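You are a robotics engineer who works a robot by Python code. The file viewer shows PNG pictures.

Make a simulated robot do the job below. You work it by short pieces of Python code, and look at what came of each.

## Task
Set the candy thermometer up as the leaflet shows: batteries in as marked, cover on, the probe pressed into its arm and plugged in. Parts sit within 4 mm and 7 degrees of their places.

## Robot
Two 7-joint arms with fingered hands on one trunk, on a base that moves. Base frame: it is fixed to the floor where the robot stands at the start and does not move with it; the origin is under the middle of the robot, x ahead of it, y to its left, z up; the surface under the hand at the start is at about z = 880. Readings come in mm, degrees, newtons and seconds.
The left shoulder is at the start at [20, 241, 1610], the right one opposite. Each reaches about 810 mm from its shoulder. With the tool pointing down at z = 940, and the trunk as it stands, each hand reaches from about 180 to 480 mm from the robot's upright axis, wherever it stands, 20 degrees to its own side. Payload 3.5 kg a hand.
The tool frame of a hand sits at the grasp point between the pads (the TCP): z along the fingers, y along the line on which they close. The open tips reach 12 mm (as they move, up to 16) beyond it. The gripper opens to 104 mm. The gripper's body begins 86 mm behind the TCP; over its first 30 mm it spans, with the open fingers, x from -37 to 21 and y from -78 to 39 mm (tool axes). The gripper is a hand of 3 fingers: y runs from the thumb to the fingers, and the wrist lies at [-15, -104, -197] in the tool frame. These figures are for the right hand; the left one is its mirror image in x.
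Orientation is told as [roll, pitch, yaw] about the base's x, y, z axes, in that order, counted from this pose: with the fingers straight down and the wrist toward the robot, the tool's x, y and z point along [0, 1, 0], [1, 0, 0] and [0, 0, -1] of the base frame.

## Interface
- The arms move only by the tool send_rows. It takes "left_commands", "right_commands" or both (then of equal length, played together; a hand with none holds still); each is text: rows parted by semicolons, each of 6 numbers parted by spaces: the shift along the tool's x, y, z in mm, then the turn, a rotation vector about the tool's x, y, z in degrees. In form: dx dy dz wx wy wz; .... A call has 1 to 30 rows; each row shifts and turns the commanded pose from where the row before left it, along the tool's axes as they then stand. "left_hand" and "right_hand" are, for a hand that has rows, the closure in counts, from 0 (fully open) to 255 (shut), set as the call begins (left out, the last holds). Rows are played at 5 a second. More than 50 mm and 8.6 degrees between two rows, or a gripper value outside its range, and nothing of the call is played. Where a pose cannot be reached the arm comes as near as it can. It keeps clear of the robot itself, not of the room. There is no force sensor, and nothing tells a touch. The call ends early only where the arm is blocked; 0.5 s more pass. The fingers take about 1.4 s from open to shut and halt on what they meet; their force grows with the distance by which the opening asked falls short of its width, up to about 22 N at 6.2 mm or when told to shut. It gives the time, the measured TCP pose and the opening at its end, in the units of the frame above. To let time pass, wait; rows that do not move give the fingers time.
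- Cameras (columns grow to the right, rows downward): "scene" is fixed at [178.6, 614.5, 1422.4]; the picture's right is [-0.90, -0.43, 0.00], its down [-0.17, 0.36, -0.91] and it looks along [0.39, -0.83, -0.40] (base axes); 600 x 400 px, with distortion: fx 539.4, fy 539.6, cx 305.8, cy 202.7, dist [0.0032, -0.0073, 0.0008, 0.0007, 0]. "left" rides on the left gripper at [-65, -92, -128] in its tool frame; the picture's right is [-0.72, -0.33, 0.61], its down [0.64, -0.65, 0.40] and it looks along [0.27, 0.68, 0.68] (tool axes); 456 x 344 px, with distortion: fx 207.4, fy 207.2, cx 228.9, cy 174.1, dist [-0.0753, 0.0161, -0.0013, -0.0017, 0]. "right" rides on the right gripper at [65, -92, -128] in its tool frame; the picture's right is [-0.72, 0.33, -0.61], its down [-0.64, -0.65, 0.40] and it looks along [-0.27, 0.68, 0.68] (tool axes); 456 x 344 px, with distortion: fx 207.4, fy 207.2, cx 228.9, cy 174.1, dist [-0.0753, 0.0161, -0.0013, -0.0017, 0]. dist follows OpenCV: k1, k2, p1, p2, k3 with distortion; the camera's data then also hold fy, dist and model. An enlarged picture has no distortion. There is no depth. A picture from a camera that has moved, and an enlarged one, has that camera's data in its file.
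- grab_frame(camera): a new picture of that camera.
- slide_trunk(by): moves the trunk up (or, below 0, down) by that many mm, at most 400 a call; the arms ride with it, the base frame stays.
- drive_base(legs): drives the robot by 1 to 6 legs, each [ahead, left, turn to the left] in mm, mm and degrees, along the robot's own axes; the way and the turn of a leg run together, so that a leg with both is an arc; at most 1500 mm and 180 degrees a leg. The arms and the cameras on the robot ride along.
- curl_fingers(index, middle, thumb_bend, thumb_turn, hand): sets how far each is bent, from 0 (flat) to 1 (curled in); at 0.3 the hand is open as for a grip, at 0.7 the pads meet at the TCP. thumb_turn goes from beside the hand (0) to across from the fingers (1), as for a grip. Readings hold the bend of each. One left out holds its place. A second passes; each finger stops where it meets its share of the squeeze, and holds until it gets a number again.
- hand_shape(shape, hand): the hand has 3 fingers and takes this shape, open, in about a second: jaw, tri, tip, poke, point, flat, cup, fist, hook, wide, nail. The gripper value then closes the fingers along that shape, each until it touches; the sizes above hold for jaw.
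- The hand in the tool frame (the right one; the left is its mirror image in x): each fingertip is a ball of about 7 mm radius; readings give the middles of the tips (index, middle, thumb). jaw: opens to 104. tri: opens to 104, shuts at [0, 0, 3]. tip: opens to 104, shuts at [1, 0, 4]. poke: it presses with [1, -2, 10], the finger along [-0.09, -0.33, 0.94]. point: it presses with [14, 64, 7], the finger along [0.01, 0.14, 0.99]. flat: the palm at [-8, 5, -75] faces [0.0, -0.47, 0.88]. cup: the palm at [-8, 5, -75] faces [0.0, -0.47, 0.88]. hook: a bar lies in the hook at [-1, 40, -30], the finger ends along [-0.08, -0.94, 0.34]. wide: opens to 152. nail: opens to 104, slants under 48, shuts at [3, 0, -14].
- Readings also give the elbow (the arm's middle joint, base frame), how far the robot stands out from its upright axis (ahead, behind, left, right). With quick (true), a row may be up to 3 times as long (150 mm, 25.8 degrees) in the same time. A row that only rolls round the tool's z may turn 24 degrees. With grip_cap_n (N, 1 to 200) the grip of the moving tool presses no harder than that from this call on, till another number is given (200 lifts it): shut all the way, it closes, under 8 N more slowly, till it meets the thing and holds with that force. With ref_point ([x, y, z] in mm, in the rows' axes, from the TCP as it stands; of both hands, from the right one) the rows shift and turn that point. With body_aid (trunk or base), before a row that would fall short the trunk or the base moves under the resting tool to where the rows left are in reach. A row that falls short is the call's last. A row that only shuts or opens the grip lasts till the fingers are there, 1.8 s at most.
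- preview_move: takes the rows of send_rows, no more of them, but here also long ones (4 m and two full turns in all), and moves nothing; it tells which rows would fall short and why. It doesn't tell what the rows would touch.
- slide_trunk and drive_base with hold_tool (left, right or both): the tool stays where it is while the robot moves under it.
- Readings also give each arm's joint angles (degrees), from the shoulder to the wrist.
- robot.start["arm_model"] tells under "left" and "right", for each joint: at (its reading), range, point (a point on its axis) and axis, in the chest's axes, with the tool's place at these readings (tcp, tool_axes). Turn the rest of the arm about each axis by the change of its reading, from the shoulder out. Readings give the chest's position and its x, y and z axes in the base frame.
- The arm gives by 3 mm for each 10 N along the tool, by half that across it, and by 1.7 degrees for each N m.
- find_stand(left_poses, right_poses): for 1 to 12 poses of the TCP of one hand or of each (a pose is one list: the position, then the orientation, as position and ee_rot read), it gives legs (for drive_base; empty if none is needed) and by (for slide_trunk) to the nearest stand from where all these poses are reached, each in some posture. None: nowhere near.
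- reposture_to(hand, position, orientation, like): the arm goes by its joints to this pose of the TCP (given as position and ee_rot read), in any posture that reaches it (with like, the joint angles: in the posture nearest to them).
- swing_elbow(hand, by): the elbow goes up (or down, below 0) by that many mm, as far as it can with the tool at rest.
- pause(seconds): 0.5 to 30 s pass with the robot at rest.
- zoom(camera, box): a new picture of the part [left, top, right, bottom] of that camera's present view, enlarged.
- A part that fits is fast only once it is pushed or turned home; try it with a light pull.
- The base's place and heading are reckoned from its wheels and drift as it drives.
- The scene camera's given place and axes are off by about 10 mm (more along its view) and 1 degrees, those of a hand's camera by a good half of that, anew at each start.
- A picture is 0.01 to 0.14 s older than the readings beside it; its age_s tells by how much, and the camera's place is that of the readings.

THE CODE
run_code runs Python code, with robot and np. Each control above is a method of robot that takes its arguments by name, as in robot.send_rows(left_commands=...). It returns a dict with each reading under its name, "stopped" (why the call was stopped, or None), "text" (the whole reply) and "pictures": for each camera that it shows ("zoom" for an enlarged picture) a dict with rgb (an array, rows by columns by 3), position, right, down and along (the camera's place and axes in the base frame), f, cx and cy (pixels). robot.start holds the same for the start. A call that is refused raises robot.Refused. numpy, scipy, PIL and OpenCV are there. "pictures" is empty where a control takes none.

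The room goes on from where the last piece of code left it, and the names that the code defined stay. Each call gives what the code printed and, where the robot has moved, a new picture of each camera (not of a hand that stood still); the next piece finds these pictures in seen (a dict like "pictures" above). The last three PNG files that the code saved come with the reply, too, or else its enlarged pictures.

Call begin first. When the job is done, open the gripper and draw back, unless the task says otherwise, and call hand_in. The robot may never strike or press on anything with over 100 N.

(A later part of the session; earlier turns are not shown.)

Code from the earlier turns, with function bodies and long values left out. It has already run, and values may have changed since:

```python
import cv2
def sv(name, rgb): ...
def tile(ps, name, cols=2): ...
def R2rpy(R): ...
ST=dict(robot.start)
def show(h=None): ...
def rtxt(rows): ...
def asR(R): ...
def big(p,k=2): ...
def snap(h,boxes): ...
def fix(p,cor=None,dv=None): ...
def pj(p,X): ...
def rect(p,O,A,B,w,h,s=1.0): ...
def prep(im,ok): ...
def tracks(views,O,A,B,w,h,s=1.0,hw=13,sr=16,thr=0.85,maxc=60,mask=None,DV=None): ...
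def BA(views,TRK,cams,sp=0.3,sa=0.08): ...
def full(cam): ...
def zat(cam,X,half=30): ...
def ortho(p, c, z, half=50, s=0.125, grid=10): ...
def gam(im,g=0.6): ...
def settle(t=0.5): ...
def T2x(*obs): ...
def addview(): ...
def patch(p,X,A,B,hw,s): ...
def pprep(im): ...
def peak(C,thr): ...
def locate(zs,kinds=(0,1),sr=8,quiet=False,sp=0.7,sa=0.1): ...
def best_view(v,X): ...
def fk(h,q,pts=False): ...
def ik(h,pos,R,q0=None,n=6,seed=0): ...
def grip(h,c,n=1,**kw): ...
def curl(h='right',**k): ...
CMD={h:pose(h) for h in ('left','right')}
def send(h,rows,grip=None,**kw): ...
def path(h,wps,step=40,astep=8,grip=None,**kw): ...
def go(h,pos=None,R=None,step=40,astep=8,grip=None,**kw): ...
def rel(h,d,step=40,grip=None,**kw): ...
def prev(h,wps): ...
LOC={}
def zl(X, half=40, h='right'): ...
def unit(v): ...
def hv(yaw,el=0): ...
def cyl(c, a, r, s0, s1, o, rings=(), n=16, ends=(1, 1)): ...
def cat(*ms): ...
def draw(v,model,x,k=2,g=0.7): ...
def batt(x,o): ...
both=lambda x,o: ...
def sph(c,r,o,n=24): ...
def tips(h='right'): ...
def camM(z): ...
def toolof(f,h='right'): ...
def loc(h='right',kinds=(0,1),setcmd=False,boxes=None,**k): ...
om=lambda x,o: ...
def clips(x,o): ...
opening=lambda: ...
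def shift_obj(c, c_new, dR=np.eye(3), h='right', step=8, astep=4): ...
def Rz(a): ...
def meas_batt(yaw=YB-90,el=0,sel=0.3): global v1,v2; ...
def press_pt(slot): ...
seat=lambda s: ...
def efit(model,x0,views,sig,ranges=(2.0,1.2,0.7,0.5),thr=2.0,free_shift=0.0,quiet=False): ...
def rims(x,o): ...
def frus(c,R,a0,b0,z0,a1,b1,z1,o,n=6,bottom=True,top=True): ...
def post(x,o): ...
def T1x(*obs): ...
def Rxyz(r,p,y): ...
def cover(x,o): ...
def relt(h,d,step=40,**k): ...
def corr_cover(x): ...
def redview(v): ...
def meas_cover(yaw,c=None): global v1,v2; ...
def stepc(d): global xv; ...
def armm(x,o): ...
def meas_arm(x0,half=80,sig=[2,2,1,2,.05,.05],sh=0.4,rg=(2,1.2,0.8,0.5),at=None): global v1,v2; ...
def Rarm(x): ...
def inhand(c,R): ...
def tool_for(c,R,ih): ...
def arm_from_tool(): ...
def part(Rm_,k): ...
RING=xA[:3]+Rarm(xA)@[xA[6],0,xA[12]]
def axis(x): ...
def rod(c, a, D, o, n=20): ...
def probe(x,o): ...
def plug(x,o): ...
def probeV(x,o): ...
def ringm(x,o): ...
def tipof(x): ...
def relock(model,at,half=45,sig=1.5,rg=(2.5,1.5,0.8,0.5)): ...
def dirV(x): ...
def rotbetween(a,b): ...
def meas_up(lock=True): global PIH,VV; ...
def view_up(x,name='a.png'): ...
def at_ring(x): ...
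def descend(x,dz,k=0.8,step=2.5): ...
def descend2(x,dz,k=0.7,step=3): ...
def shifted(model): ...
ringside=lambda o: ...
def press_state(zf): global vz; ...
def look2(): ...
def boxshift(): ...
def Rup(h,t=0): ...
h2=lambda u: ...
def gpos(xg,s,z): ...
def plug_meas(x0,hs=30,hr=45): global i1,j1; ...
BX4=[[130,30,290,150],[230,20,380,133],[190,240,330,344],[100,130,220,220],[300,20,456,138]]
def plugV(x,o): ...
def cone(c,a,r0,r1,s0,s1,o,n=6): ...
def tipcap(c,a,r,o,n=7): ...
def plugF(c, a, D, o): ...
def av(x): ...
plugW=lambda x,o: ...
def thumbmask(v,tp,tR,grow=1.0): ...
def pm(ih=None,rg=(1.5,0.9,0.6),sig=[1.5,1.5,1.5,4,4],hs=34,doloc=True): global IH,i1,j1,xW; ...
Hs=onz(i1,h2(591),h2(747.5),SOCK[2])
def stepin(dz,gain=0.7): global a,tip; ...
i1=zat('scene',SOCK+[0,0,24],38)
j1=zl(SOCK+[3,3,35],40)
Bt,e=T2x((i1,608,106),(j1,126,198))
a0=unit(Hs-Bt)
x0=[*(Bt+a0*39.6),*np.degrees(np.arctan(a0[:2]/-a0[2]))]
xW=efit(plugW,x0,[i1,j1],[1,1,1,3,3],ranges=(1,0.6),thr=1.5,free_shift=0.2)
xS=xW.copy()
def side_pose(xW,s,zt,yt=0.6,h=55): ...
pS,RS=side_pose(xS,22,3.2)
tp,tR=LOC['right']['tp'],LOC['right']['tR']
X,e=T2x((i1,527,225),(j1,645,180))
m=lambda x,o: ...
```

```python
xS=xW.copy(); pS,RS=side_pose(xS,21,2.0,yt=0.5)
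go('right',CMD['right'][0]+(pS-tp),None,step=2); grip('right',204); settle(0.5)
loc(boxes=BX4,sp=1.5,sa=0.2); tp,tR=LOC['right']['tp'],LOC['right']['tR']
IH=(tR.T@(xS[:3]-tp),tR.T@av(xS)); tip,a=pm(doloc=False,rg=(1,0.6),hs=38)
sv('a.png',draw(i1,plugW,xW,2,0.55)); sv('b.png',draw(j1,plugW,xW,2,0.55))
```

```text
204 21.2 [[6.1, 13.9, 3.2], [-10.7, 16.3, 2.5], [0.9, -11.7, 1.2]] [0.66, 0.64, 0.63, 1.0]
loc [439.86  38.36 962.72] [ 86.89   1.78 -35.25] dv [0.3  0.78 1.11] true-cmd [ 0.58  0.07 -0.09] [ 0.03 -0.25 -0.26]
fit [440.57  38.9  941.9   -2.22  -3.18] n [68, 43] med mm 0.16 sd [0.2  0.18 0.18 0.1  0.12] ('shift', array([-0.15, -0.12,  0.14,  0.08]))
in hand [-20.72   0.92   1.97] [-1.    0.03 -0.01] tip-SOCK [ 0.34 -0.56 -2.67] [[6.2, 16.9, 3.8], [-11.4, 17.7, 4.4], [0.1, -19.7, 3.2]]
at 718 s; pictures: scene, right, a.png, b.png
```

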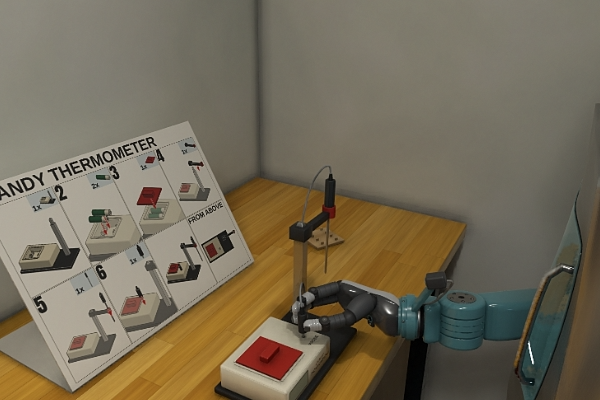

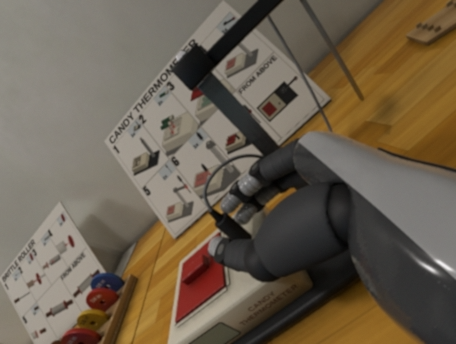

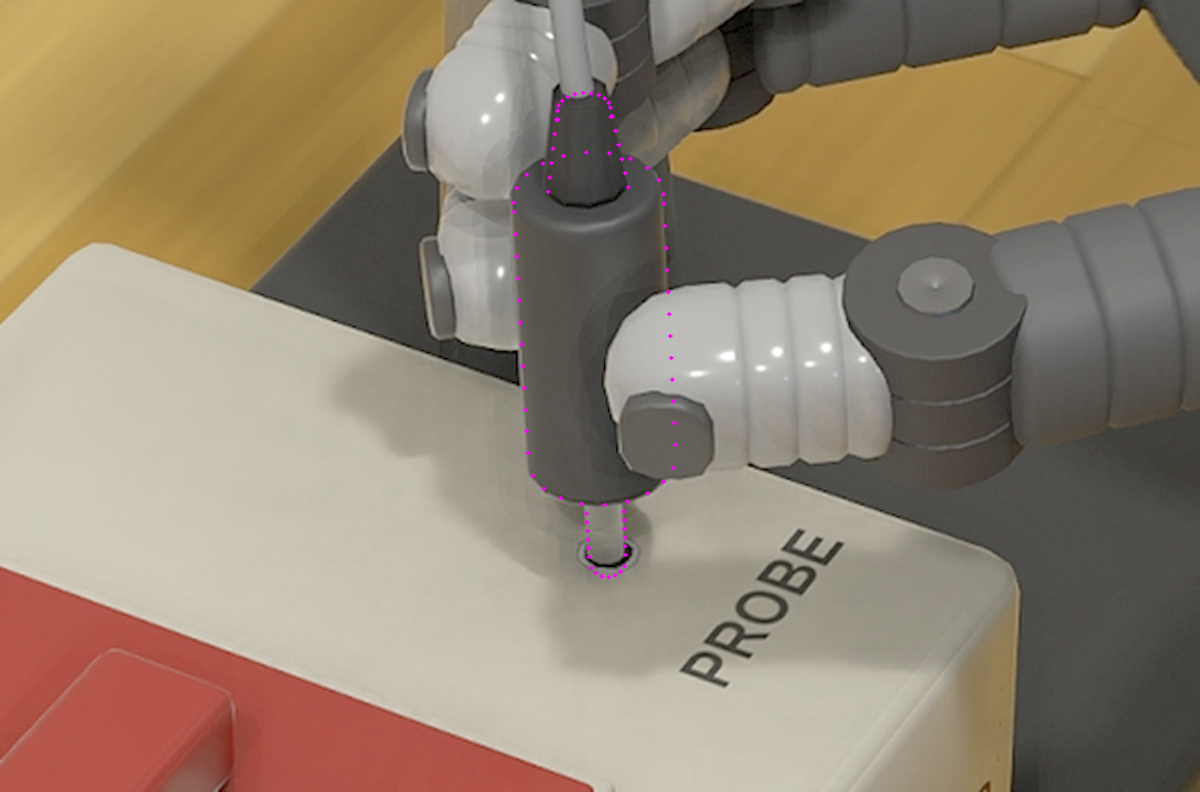

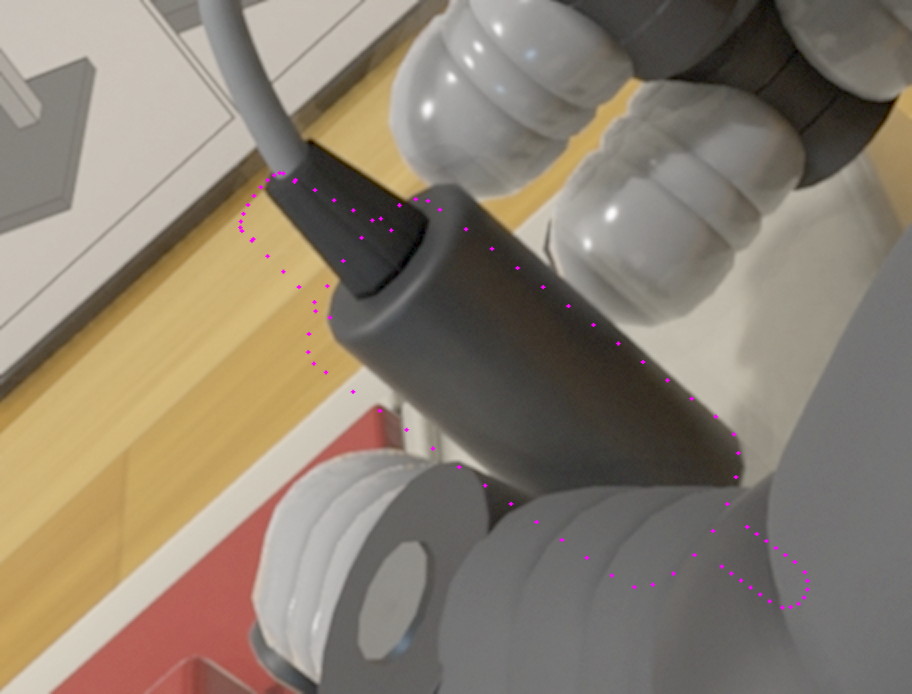

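```python
def edgescore(x,views,GI):
    sc=0
    for v,(gx,gy) in zip(views,GI):
        P,T,V=plugW(x,v['position']); V=V&(P[:,2]>Hs[2]+0.5); u=pj(v,P); t=pj(v,P+0.1*T)-u; t/=np.linalg.norm(t,axis=1)[:,None]+1e-9
        H,W=gx.shape; ok=V&(u[:,0]>1)&(u[:,0]<W-2)&(u[:,1]>1)&(u[:,1]<H-2); ui=np.clip(u.round().astype(int),0,[W-1,H-1]); ok&=~v['mask'][ui[:,1],ui[:,0]]
        g=np.abs(-t[:,1]*gx[ui[:,1],ui[:,0]]+t[:,0]*gy[ui[:,1],ui[:,0]]); sc+=np.sum(np.minimum(g,40)[ok])
    return sc
def xof(dep,tx,ty):
    a=av([0,0,0,tx,ty]); return np.r_[Hs-a*(13.6-dep),tx,ty]
def pm2(dep0,span=3,hs=38,doloc=True,at=None):
    global i1,j1,xW,IH
    if doloc: loc(boxes=BX4,sp=1.5,sa=0.2)
    tp,tR=LOC['right']['tp'],LOC['right']['tR']
    i1=zat('scene',Hs+[0,0,24],hs); j1=zl(tp,40); GI=[]
    for v in (i1,j1):
        v['mask']=thumbmask(v,tp,tR); g=cv2.GaussianBlur(cv2.cvtColor(gam(v['rgb'],0.6),cv2.COLOR_RGB2GRAY).astype(np.float32),(0,0),1.8)
        GI.append((cv2.Sobel(g,cv2.CV_32F,1,0),cv2.Sobel(g,cv2.CV_32F,0,1)))
    best=max(((edgescore(xof(d,tx,ty),[i1,j1],GI),d,tx,ty) for d in np.arange(dep0-span,min(dep0+span,14.5)+.1,0.75) for tx in np.arange(-9,9.1,1.5) for ty in np.arange(-9,9.1,1.5)))
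    def mdl(x,o):
        P,T,V=plugW(x,o); return P,T,V&(P[:,2]>Hs[2]+0.5)
    xW=efit(mdl,xof(*best[1:]),[i1,j1],[0.5,0.5,1,3,3],ranges=(1,0.6,0.5),thr=1.5,free_shift=0.25,quiet=True)
    a=av(xW); IH=(tR.T@(xW[:3]-tp),tR.T@a); dep=13.6-(xW[2]-Hs[2])
    print('depth %.2f'%dep,'tilt',xW[3:],'front-hole',(xW[:3]-Hs),'in hand',IH[0],IH[1].round(3),ST['right_fingertips'])
    return dep,a
grip('right',255,n=4,grip_cap_n=5); settle(1)
dep,a=pm2(3)
sv('a.png',draw(i1,plugW,xW,2,0.55)); sv('b.png',draw(j1,plugW,xW,2,0.55))
```

```text
255 10.2 [[6.1, 10.9, 3.9], [-10.8, 11.4, 4.1], [0.2, -14.5, 2.9]] [0.67, 0.66, 0.65, 1.0]
loc [439.9   38.43 962.81] [ 86.9    1.78 -35.26] dv [0.27 0.87 1.06] true-cmd [ 0.61  0.13 -0.  ] [ 0.04 -0.25 -0.26]
depth 2.82 tilt [-2.1  -1.08] front-hole [-0.01  0.85 10.78] in hand [-20.97   0.15   1.86] [-1.    0.01  0.02] [[6.1, 10.9, 3.9], [-10.8, 11.4, 4.1], [0.2, -14.5, 2.9]]
at 721 s; pictures: scene, right, a.png, b.png
```

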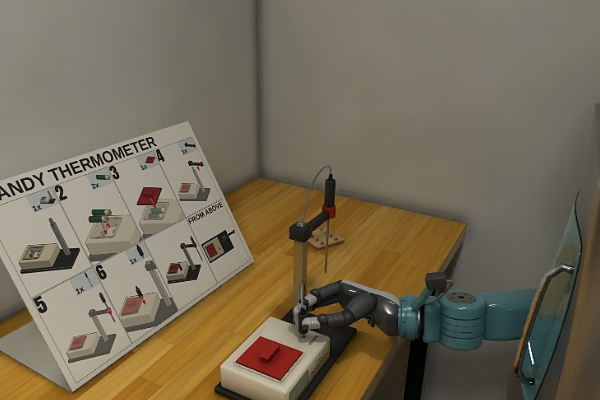

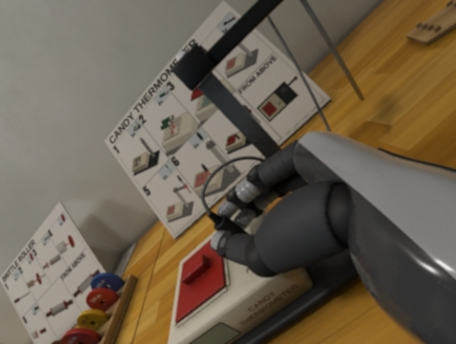

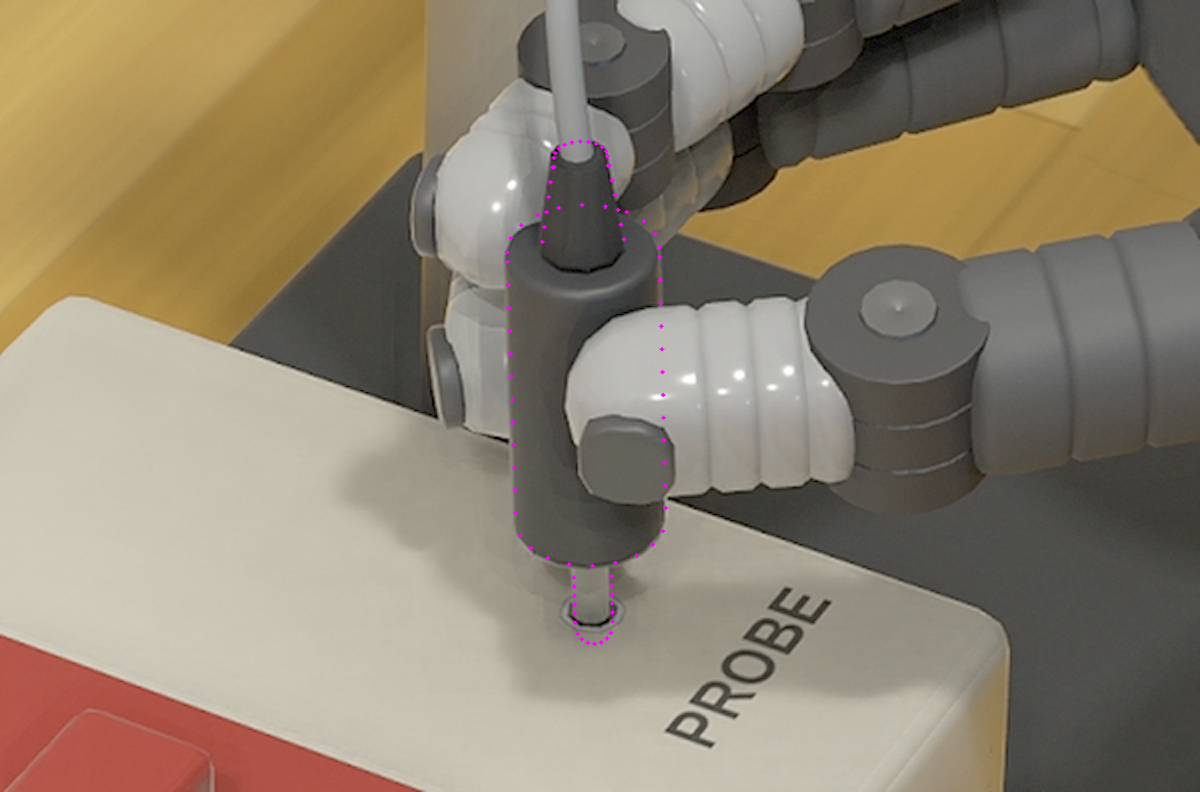

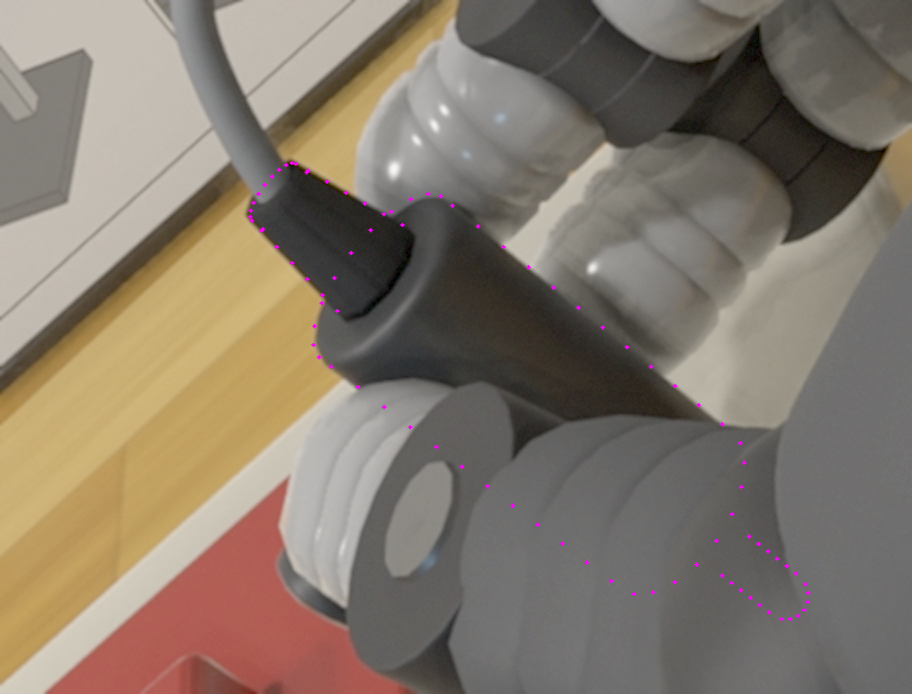

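```python
grip('right',255,n=4,grip_cap_n=18); settle(1.5)
dep,a=pm2(3); ims=[gam(i1['rgb'],0.6)]
dR=rotbetween(a,np.array([0,0,-1.])); dR=dR if np.shape(dR)==(3,3) else dR.as_matrix()
shift_obj(Hs,Hs,dR,step=1,astep=1); settle(0.6); dep,a=pm2(dep); ims.append(gam(i1['rgb'],0.6))
rel('right',[0,0,-2],step=1); settle(0.6); dep,a=pm2(dep+1); ims.append(gam(i1['rgb'],0.6)); ims.append(draw(j1,plugW,xW,1,0.6))
tile(ims,'a.png',2)
```

```text
255 9.3 [[7.0, 8.6, 4.2], [-11.0, 11.0, 1.9], [0.5, -13.2, 3.0]] [0.69, 0.68, 0.65, 1.0]
loc [439.69  38.55 962.68] [ 86.9    1.84 -35.25] dv [0.32 0.81 1.12] true-cmd [ 0.41  0.25 -0.13] [ 0.07 -0.21 -0.25]
depth 2.81 tilt [-0.98 -0.81] front-hole [-0.13  0.95 10.79] in hand [-20.82   0.25   1.89] [-1.    0.03  0.03] [[7.0, 8.6, 4.2], [-11.0, 11.0, 1.9], [0.5, -13.2, 3.0]]
loc [439.06  38.46 962.99] [ 87.98   1.3  -34.88] dv [-0.47  2.42  2.13] true-cmd [0.32 0.61 0.19] [-0.16 -0.29  0.08]
depth 2.39 tilt [ 0.09 -1.02] front-hole [-0.23  0.81 11.21] in hand [-20.72   0.52   1.76] [-1.    0.03  0.02] [[7.0, 8.6, 4.2], [-11.0, 11.0, 1.9], [0.5, -13.2, 3.0]]
loc [439.4   37.84 961.72] [ 88.08   1.26 -34.86] dv [ 0.29 -0.22  1.39] true-cmd [ 0.66 -0.01  0.92] [-0.1  -0.38  0.1 ]
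depth 3.28 tilt [-0.61  0.21] front-hole [-0.36  0.66 10.32] in hand [-20.37  -0.16   1.83] [-1.    0.01  0.03] [[7.0, 8.6, 4.2], [-11.0, 11.0, 1.9], [0.4, -12.6, 3.5]]
at 727 s; pictures: scene, a.png
```

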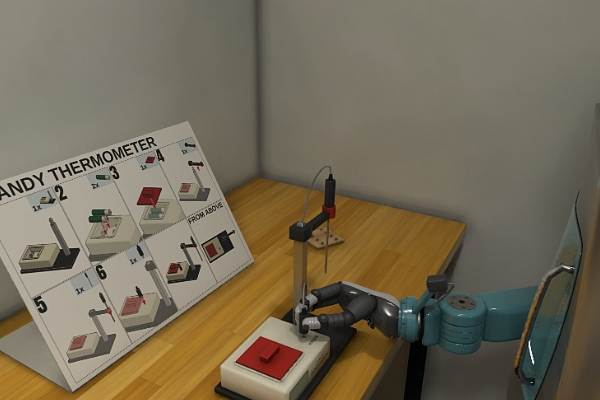

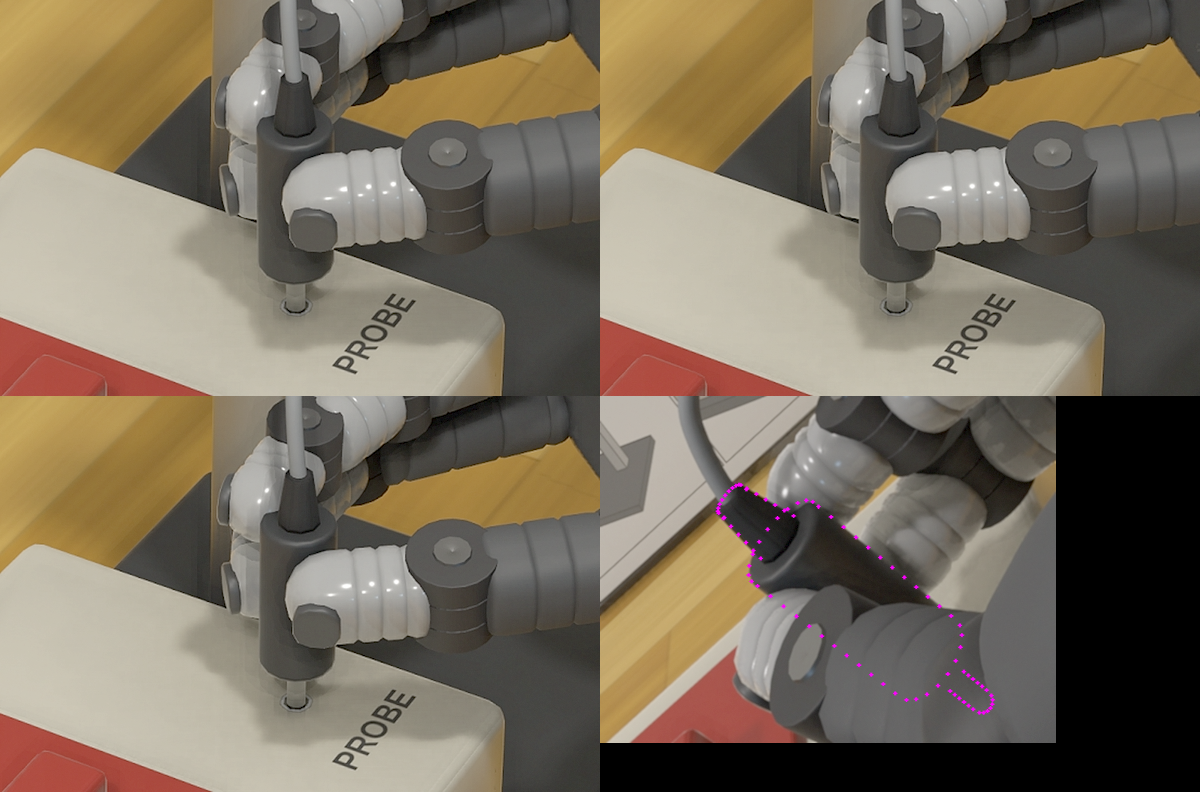

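```python
ims=[]
def press_plug(n,dz=1.5):
    global dep,a
    for k in range(n):
        corr=np.clip(a[:2]*30*0.5,-0.6,0.6)
        rel('right',[corr[0],corr[1],-dz],step=1); settle(0.6); dep,a=pm2(dep+2,span=4.5); ims.append(gam(i1['rgb'],0.6))
        g=IH[0]-IH[1]*20
        if abs(g[2]-1.5)>2.5 or np.hypot(*xW[3:])>4 or dep>13.2: print('stop',g); break
press_plug(4)
tile(ims,'a.png',2)
```

```text
loc [439.31  38.05 959.49] [ 88.05   1.3  -34.88] dv [0.62 1.06 1.86] true-cmd [0.73 0.14 0.18] [-0.1  -0.34  0.07]
depth 5.35 tilt [-0.56 -0.09] front-hole [-0.4   0.77  8.25] in hand [-20.19  -0.06   1.78] [-1.    0.02  0.03] [[7.0, 8.6, 4.2], [-11.0, 11.0, 1.9], [0.4, -12.6, 3.5]]
loc [438.7   37.66 958.33] [ 88.07   1.19 -34.9 ] dv [ 0.17 -0.05  1.6 ] true-cmd [ 0.26 -0.23  0.53] [-0.15 -0.44  0.06]
depth 6.56 tilt [0.51 0.32] front-hole [-0.58  0.49  7.04] in hand [-20.23   0.19   2.11] [-1.    0.03  0.04] [[7.0, 8.6, 4.2], [-11.0, 11.0, 1.9], [0.4, -12.6, 3.5]]
loc [439.31  38.64 957.78] [ 88.08   1.15 -34.93] dv [-0.08  1.13  2.15] true-cmd [0.74 0.68 1.48] [-0.16 -0.47  0.03]
depth 6.92 tilt [-0.57 -1.11] front-hole [-0.39  0.91  6.68] in hand [-20.07   0.16   1.4 ] [-1.    0.02  0.01] [[7.0, 8.6, 4.2], [-11.0, 11.0, 1.9], [0.4, -12.6, 3.5]]
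loc [438.85  38.04 957.08] [ 88.23   1.19 -34.94] dv [-0.33  0.    2.1 ] true-cmd [0.43 0.36 2.28] [-0.02 -0.53  0.01]
depth 7.87 tilt [ 0.15 -0.09] front-hole [-0.61  0.54  5.73] in hand [-20.31   0.23   1.68] [-1.    0.02  0.03] [[7.0, 8.6, 4.2], [-11.0, 11.0, 1.9], [0.4, -12.6, 3.5]]
at 735 s; pictures: scene, right, a.png
```

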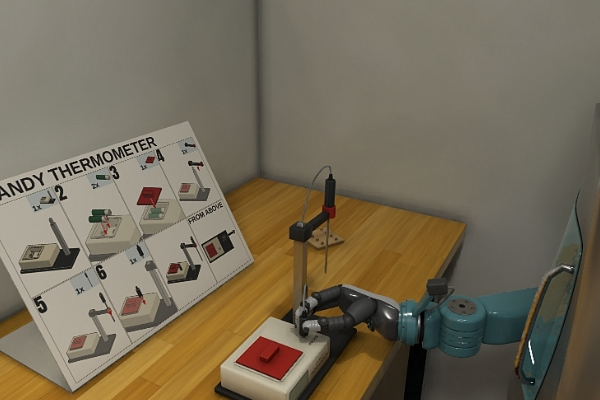

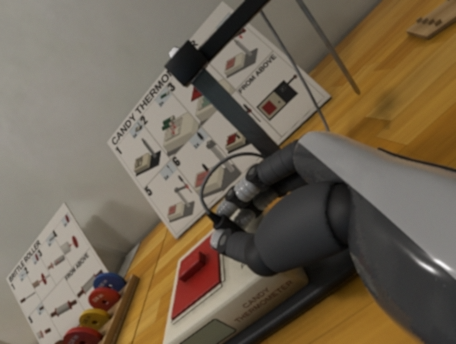

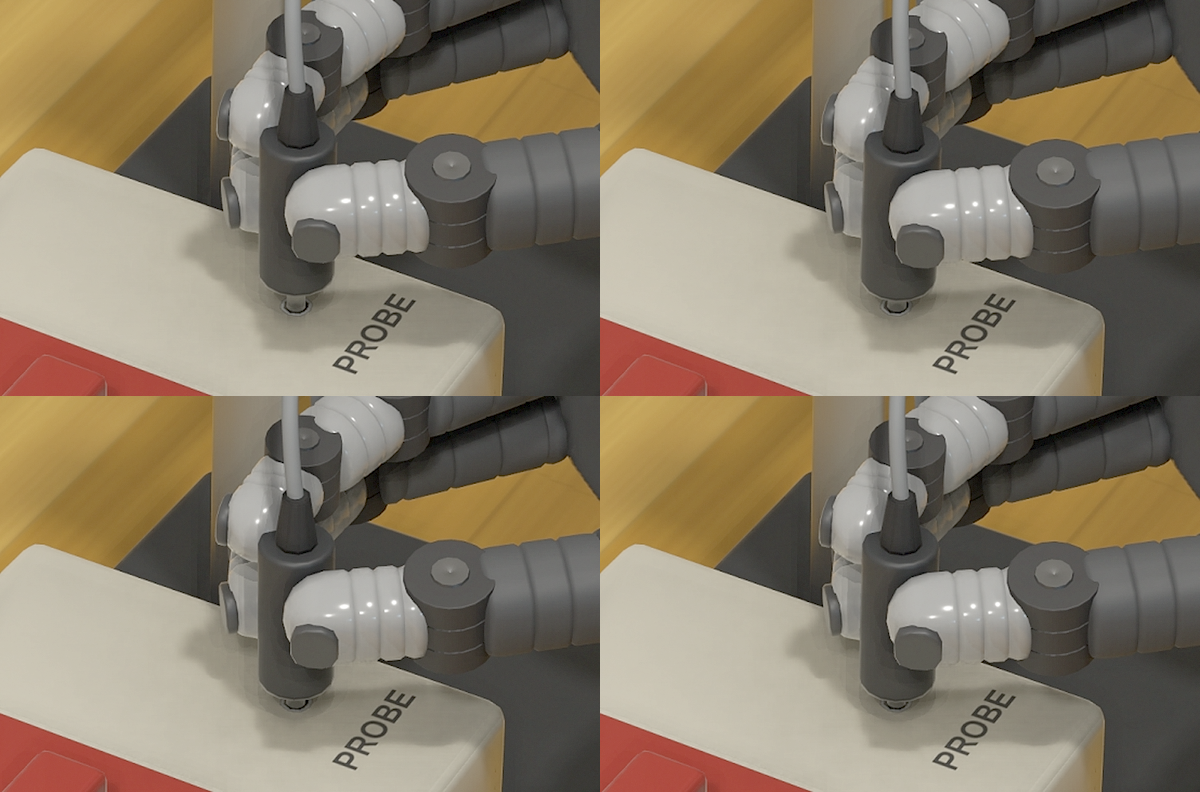

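```python
ims=[]
press_plug(4)
tile(ims,'a.png',2)
```

```text
loc [439.2   37.99 956.66] [ 88.24   1.16 -34.93] dv [-0.31 -0.07  2.09] true-cmd [0.74 0.34 3.36] [-0.03 -0.56  0.03]
depth 7.78 tilt [-0.34 -0.09] front-hole [-0.39  0.64  5.82] in hand [-19.81   0.02   1.7 ] [-1.    0.02  0.03] [[7.0, 8.6, 4.2], [-11.0, 11.0, 1.9], [0.4, -12.6, 3.5]]
loc [439.43  37.86 955.61] [ 88.3    1.14 -34.91] dv [1.08 0.82 0.6 ] true-cmd [1.06 0.24 3.81] [ 0.01 -0.6   0.04]
depth 8.35 tilt [-0.65  0.03] front-hole [-0.26  0.61  5.25] in hand [-19.33  -0.12   1.69] [-1.    0.01  0.02] [[7.0, 8.6, 4.2], [-9.9, 9.8, 3.2], [0.4, -12.6, 3.5]]
loc [439.05  37.86 954.65] [ 88.39   1.12 -34.95] dv [0.37 0.54 0.69] true-cmd [0.85 0.23 4.35] [ 0.08 -0.68 -0.  ]
depth 9.40 tilt [-0.18  0.12] front-hole [-0.48  0.55  4.2 ] in hand [-19.41   0.04   1.71] [-1.    0.02  0.03] [[7.0, 8.6, 4.2], [-10.5, 11.7, 3.8], [0.4, -12.6, 3.5]]
loc [439.38  38.49 951.91] [ 88.28   1.12 -34.96] dv [-0.33  0.08  1.5 ] true-cmd [1.23 0.82 3.11] [-0.02 -0.62 -0.  ]
depth 11.97 tilt [-0.71 -0.91] front-hole [-0.37  0.81  1.63] in hand [-19.25   0.06   1.32] [-1.    0.02  0.01] [[7.0, 8.6, 4.2], [-10.5, 11.7, 3.8], [0.4, -12.6, 3.5]]
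at 742 s; pictures: scene, right, a.png
```

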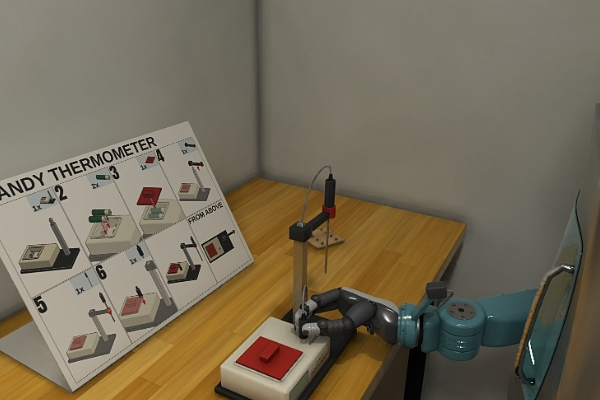

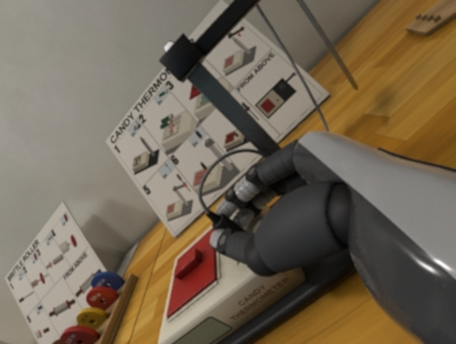

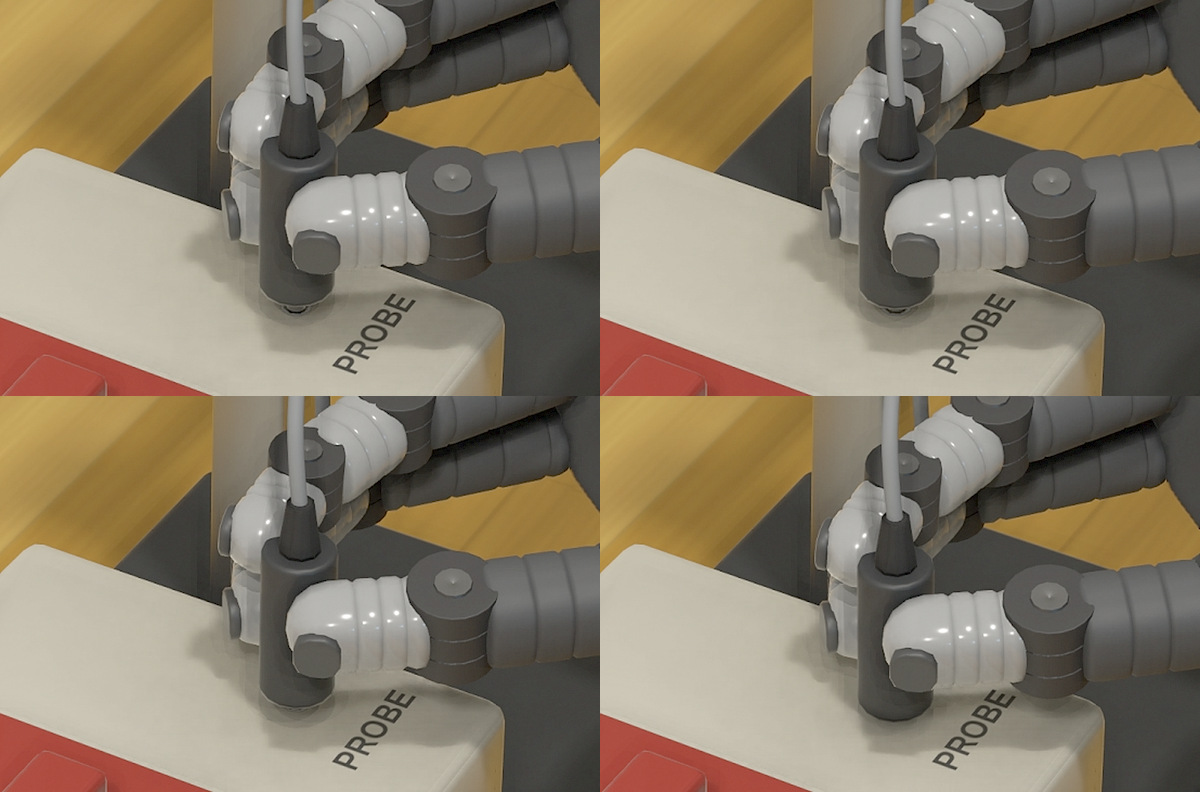

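```python
ims=[]
for k in range(2):
    press_plug(1,1.3)
ims.append(gam(zat('scene',Hs+[0,0,5],20)['rgb'],0.6))
tile(ims,'a.png',2)
```

```text
loc [439.04  38.01 951.3 ] [ 88.33   1.17 -34.94] dv [-0.74  0.    1.56] true-cmd [1.07 0.59 3.79] [ 0.05 -0.6   0.01]
depth 12.57 tilt [-0.06 -0.1 ] front-hole [-0.31  0.77  1.03] in hand [-19.22   0.16   1.89] [-1.    0.02  0.03] [[7.0, 8.6, 4.2], [-10.5, 11.7, 3.8], [0.4, -12.6, 3.5]]
loc [439.06  38.13 950.31] [ 88.45   1.05 -34.98] dv [-0.27  0.47  1.1 ] true-cmd [1.11 0.73 4.11] [ 0.08 -0.77 -0.03]
depth 13.16 tilt [-0.12 -0.25] front-hole [-0.35  0.58  0.44] in hand [-18.83   0.23   1.55] [-1.    0.02  0.02] [[6.9, 9.7, 3.9], [-10.5, 11.7, 3.8], [0.4, -12.6, 3.5]]
at 745 s; pictures: scene, a.png
```

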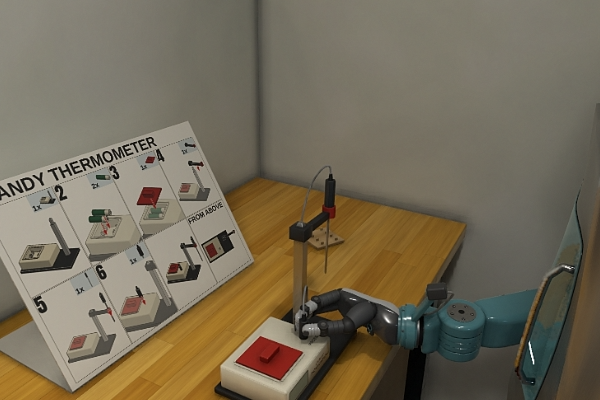

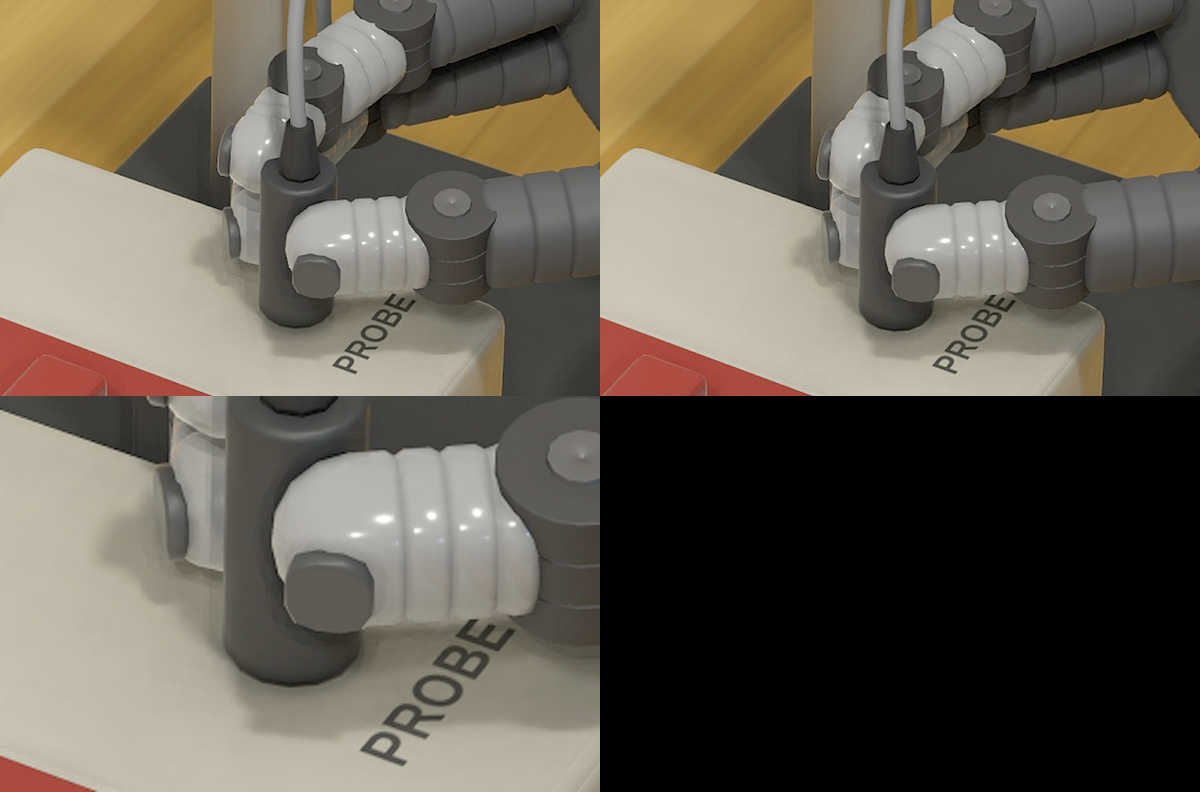

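```python
ims=[]
for k in range(2):
    press_plug(1,1.3)
ims.append(gam(zat('scene',Hs+[0,0,5],20)['rgb'],0.6)); boxshift()
tile(ims,'a.png',2)
```

```text
loc [439.    37.96 950.09] [ 88.56   1.05 -34.94] dv [-0.26  0.51  1.14] true-cmd [1.08 0.63 5.18] [ 0.17 -0.84  0.01]
depth 13.29 tilt [-0.02 -0.19] front-hole [-0.37  0.5   0.31] in hand [-18.74   0.22   1.6 ] [-1.    0.02  0.02] [[7.0, 10.5, 4.7], [-10.5, 11.7, 3.8], [0.4, -12.6, 3.5]]
stop [ 1.25 -0.18  1.16]
off by [ 2.08 -1.19  4.5 ] 0.8
loc [438.73  37.98 949.84] [ 88.64   0.92 -34.95] dv [1.08 0.14 1.73] true-cmd [0.81 0.69 6.24] [ 0.17 -0.98 -0.  ]
depth 13.37 tilt [-0.32 -0.02] front-hole [-0.4   0.59  0.23] in hand [-18.57   0.32   1.77] [-1.    0.01  0.02] [[5.5, 10.5, 4.2], [-10.5, 11.7, 3.8], [1.5, -13.9, 2.8]]
stop [1.42 0.09 1.37]
box shift px 0.06 0.03
at 748 s; pictures: scene, a.png
```

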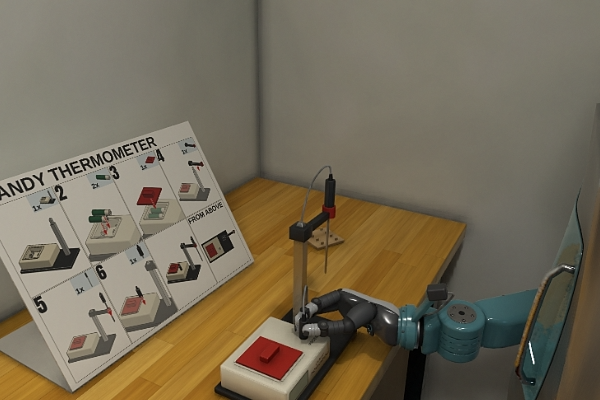

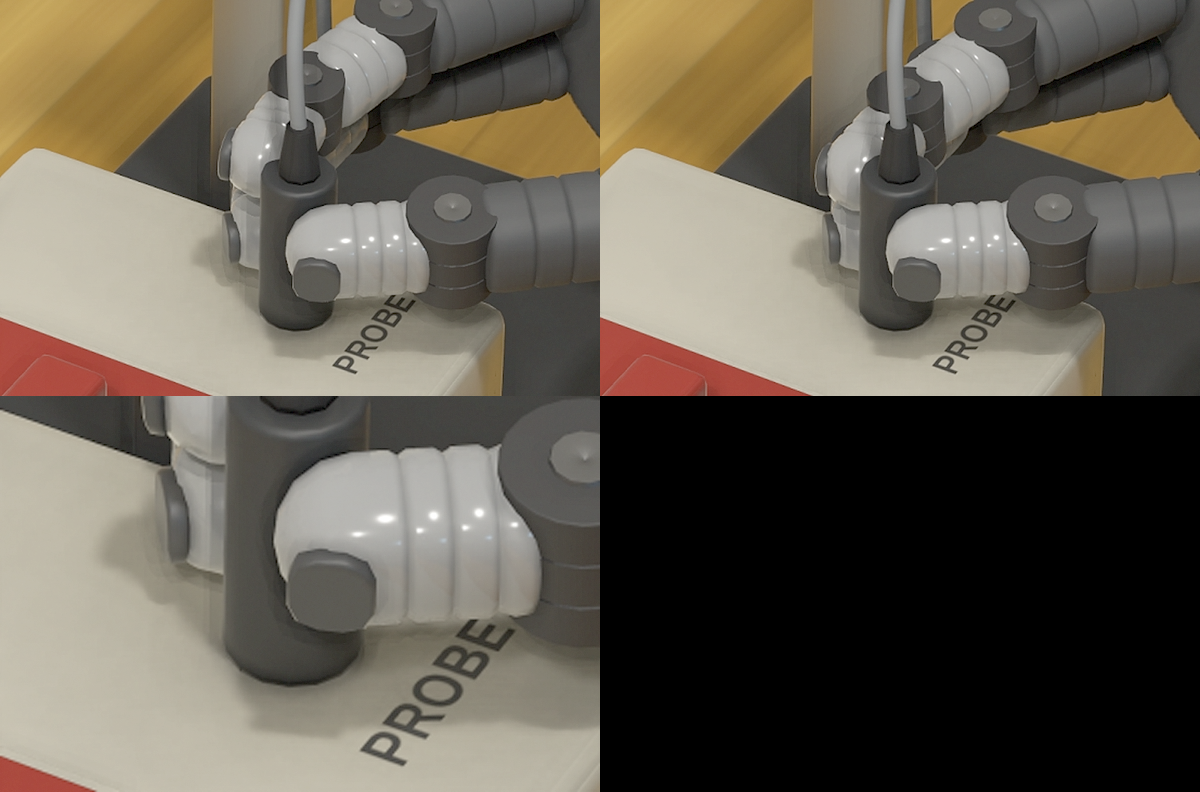

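```python
ims=[]
for dz in (6.2,1.5,1.0):
    rel('right',[0,0,dz],step=2); settle(0.6); dep,a=pm2(13,span=3); ims.append(gam(i1['rgb'],0.6))
    if dep<12.3: break
boxshift(); tile(ims,'a.png',2)
```

```text
loc [438.34  37.96 951.3 ] [ 88.13   1.15 -34.95] dv [-0.    1.08  1.18] true-cmd [0.42 0.67 1.5 ] [-0.12 -0.5   0.01]
depth 13.13 tilt [0.04 0.19] front-hole [-0.37  0.58  0.47] in hand [-19.76   0.77   2.23] [-1.    0.02  0.04] [[3.8, 10.2, 4.8], [-10.4, 11.0, 4.6], [-0.3, -13.3, 3.0]]
loc [438.5   38.09 951.36] [ 88.01   1.36 -34.91] dv [-0.51  0.56  1.92] true-cmd [0.58 0.8  0.06] [-0.1  -0.26  0.05]
depth 13.10 tilt [ 0.23 -0.25] front-hole [-0.35  0.49  0.5 ] in hand [-19.79   0.85   2.  ] [-1.    0.03  0.03] [[5.6, 10.1, 3.6], [-11.2, 12.0, 3.0], [-0.3, -13.3, 3.0]]
loc [438.26  37.76 951.43] [ 88.02   1.36 -34.87] dv [-0.52  0.53  1.86] true-cmd [ 0.34  0.47 -0.88] [-0.09 -0.27  0.09]
depth 13.14 tilt [0.68 0.21] front-hole [-0.42  0.52  0.46] in hand [-19.89   0.78   2.4 ] [-1.    0.03  0.04] [[5.6, 10.1, 3.6], [-11.2, 12.0, 3.0], [-0.3, -13.3, 3.0]]
box shift px 0.06 -0.01
at 753 s; pictures: scene, a.png
```

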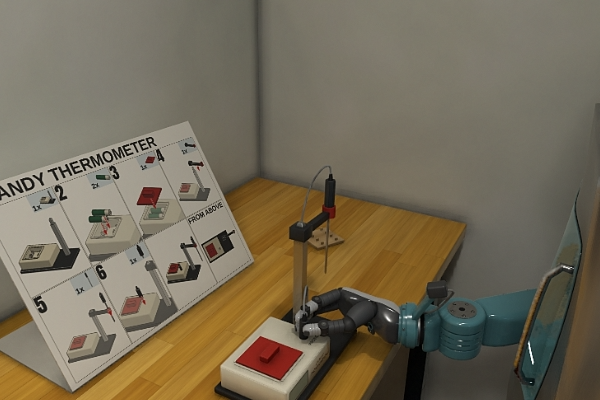

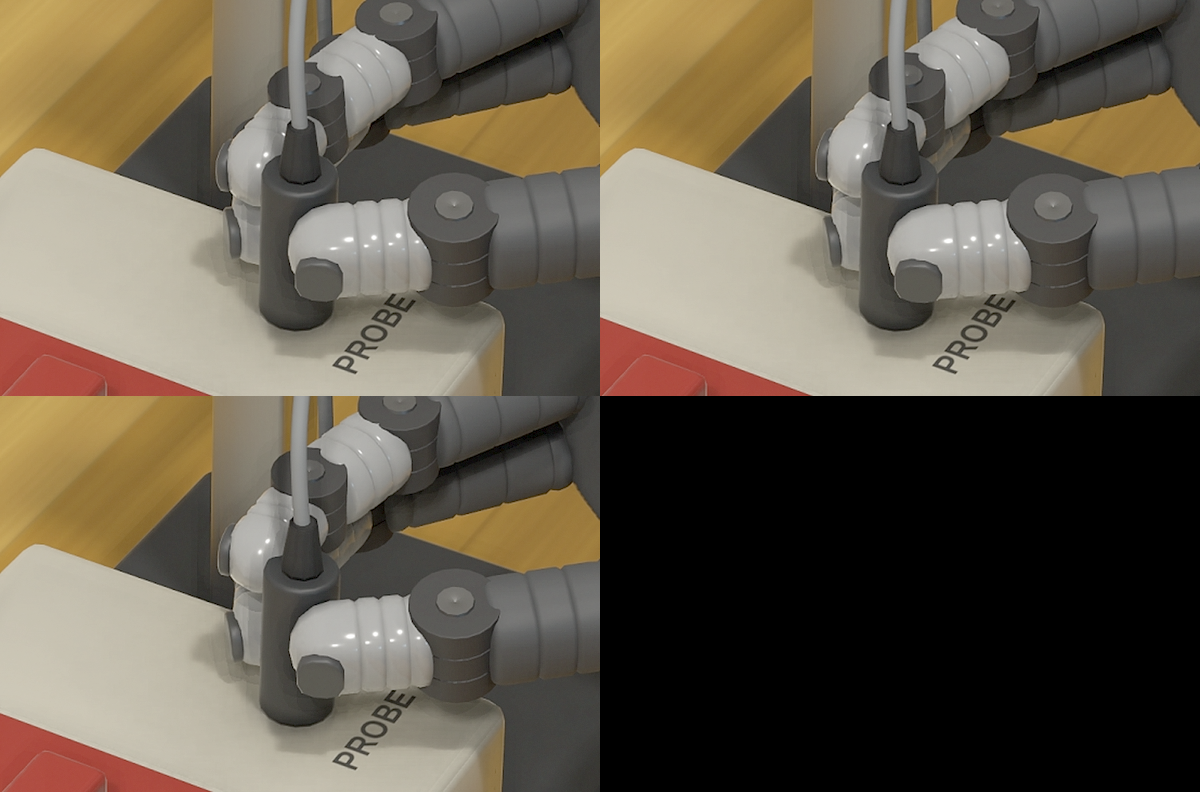

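```python
rel('right',[0,0,-5],step=2); settle(0.5); rel('right',[0,0,3.8],step=2); settle(0.5)
grip('right',185); settle(0.5)
dep,a=pm2(13,span=2); ims=[gam(i1['rgb'],0.6)]
rel('right',[0,0,6],step=3)
relt('right',[0,0,-25],step=6); settle(0.5); ims.append(gam(zat('scene',Hs+[0,0,30],70)['rgb'],0.6)); show('right')
tile(ims,'a.png',2)
```

```text
185 29.7 [[6.5, 21.0, 4.1], [-10.8, 23.0, 3.3], [0.2, -23.3, 2.8]] [0.59, 0.58, 0.59, 1.0]
loc [438.43  38.02 949.8 ] [ 88.01   1.26 -34.89] dv [-0.38  0.5   2.53] true-cmd [ 0.51  0.73 -1.3 ] [-0.16 -0.34  0.07]
depth 13.37 tilt [ 0.2  -0.06] front-hole [-0.5   0.55  0.23] in hand [-18.51   0.64   2.03] [-1.    0.03  0.04] [[6.5, 21.0, 4.1], [-10.3, 22.1, 2.7], [0.2, -23.3, 2.8]]
right [423.5, 14.6, 954.3] [87.8, 1.3, -34.9] w 29.7 q [-9.4, 16.8, -36.7, 107.6, 93.2, 21.5, 2.5] el [9.2, -259.4, 996.9]
at 761 s; pictures: scene, right, a.png
```

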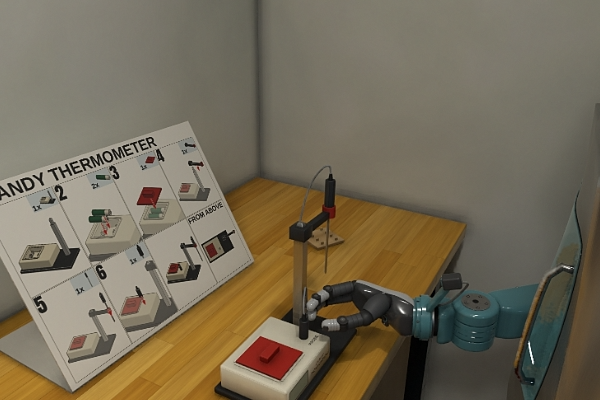

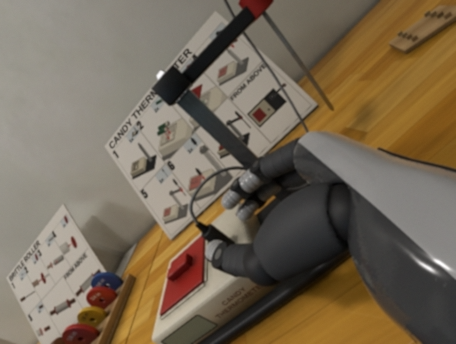

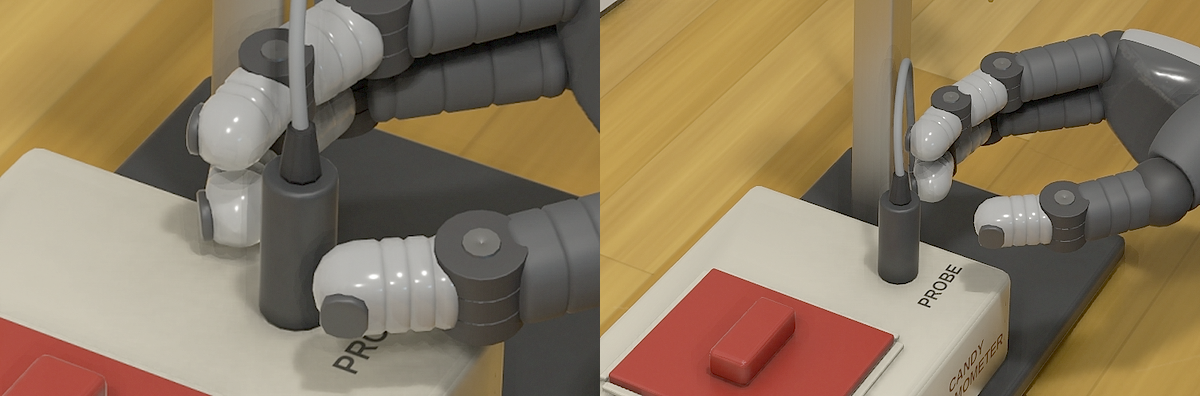

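```python
wps=[(np.array([400,-22,965.]),Rup(58,0)),(np.array([365,-70,1000.]),Rup(65,0))]
if prev('right',wps): path('right',wps,step=12,astep=4)
settle(1); show('right'); loc(boxes=BX4,sp=1.5,sa=0.2)
sv('a.png',gam(big(zat('scene',[470,0,1010],150),2),0.8))
sv('b.png',gam(big(zl([465,-10,1000],120),2),0.7))
tile([gam(zat('scene',RING+[0,40,-5],45)['rgb'],0.7),gam(zat('scene',[450,75,935],60)['rgb'],0.7),gam(zl(Hs+[0,0,12],35)['rgb'],0.7),gam(zl([480,-28,1060],35)['rgb'],0.7)],'c.png',2)
```

```text
3 every row is in reach
right [365.1, -70.9, 998.1] [90.1, -0.4, -25.2] w 29.7 q [-17.0, 45.4, -34.3, 122.3, 78.5, 23.3, 34.2] el [-1.9, -394.9, 1067.9]
loc [364.67 -69.23 998.89] [ 90.16  -0.39 -25.09] dv [-0.19  1.31  1.41] true-cmd [-0.33  0.77 -1.11] [-0.02 -0.42 -0.09]
at 765 s; pictures: scene, right, a.png, b.png, c.png
```

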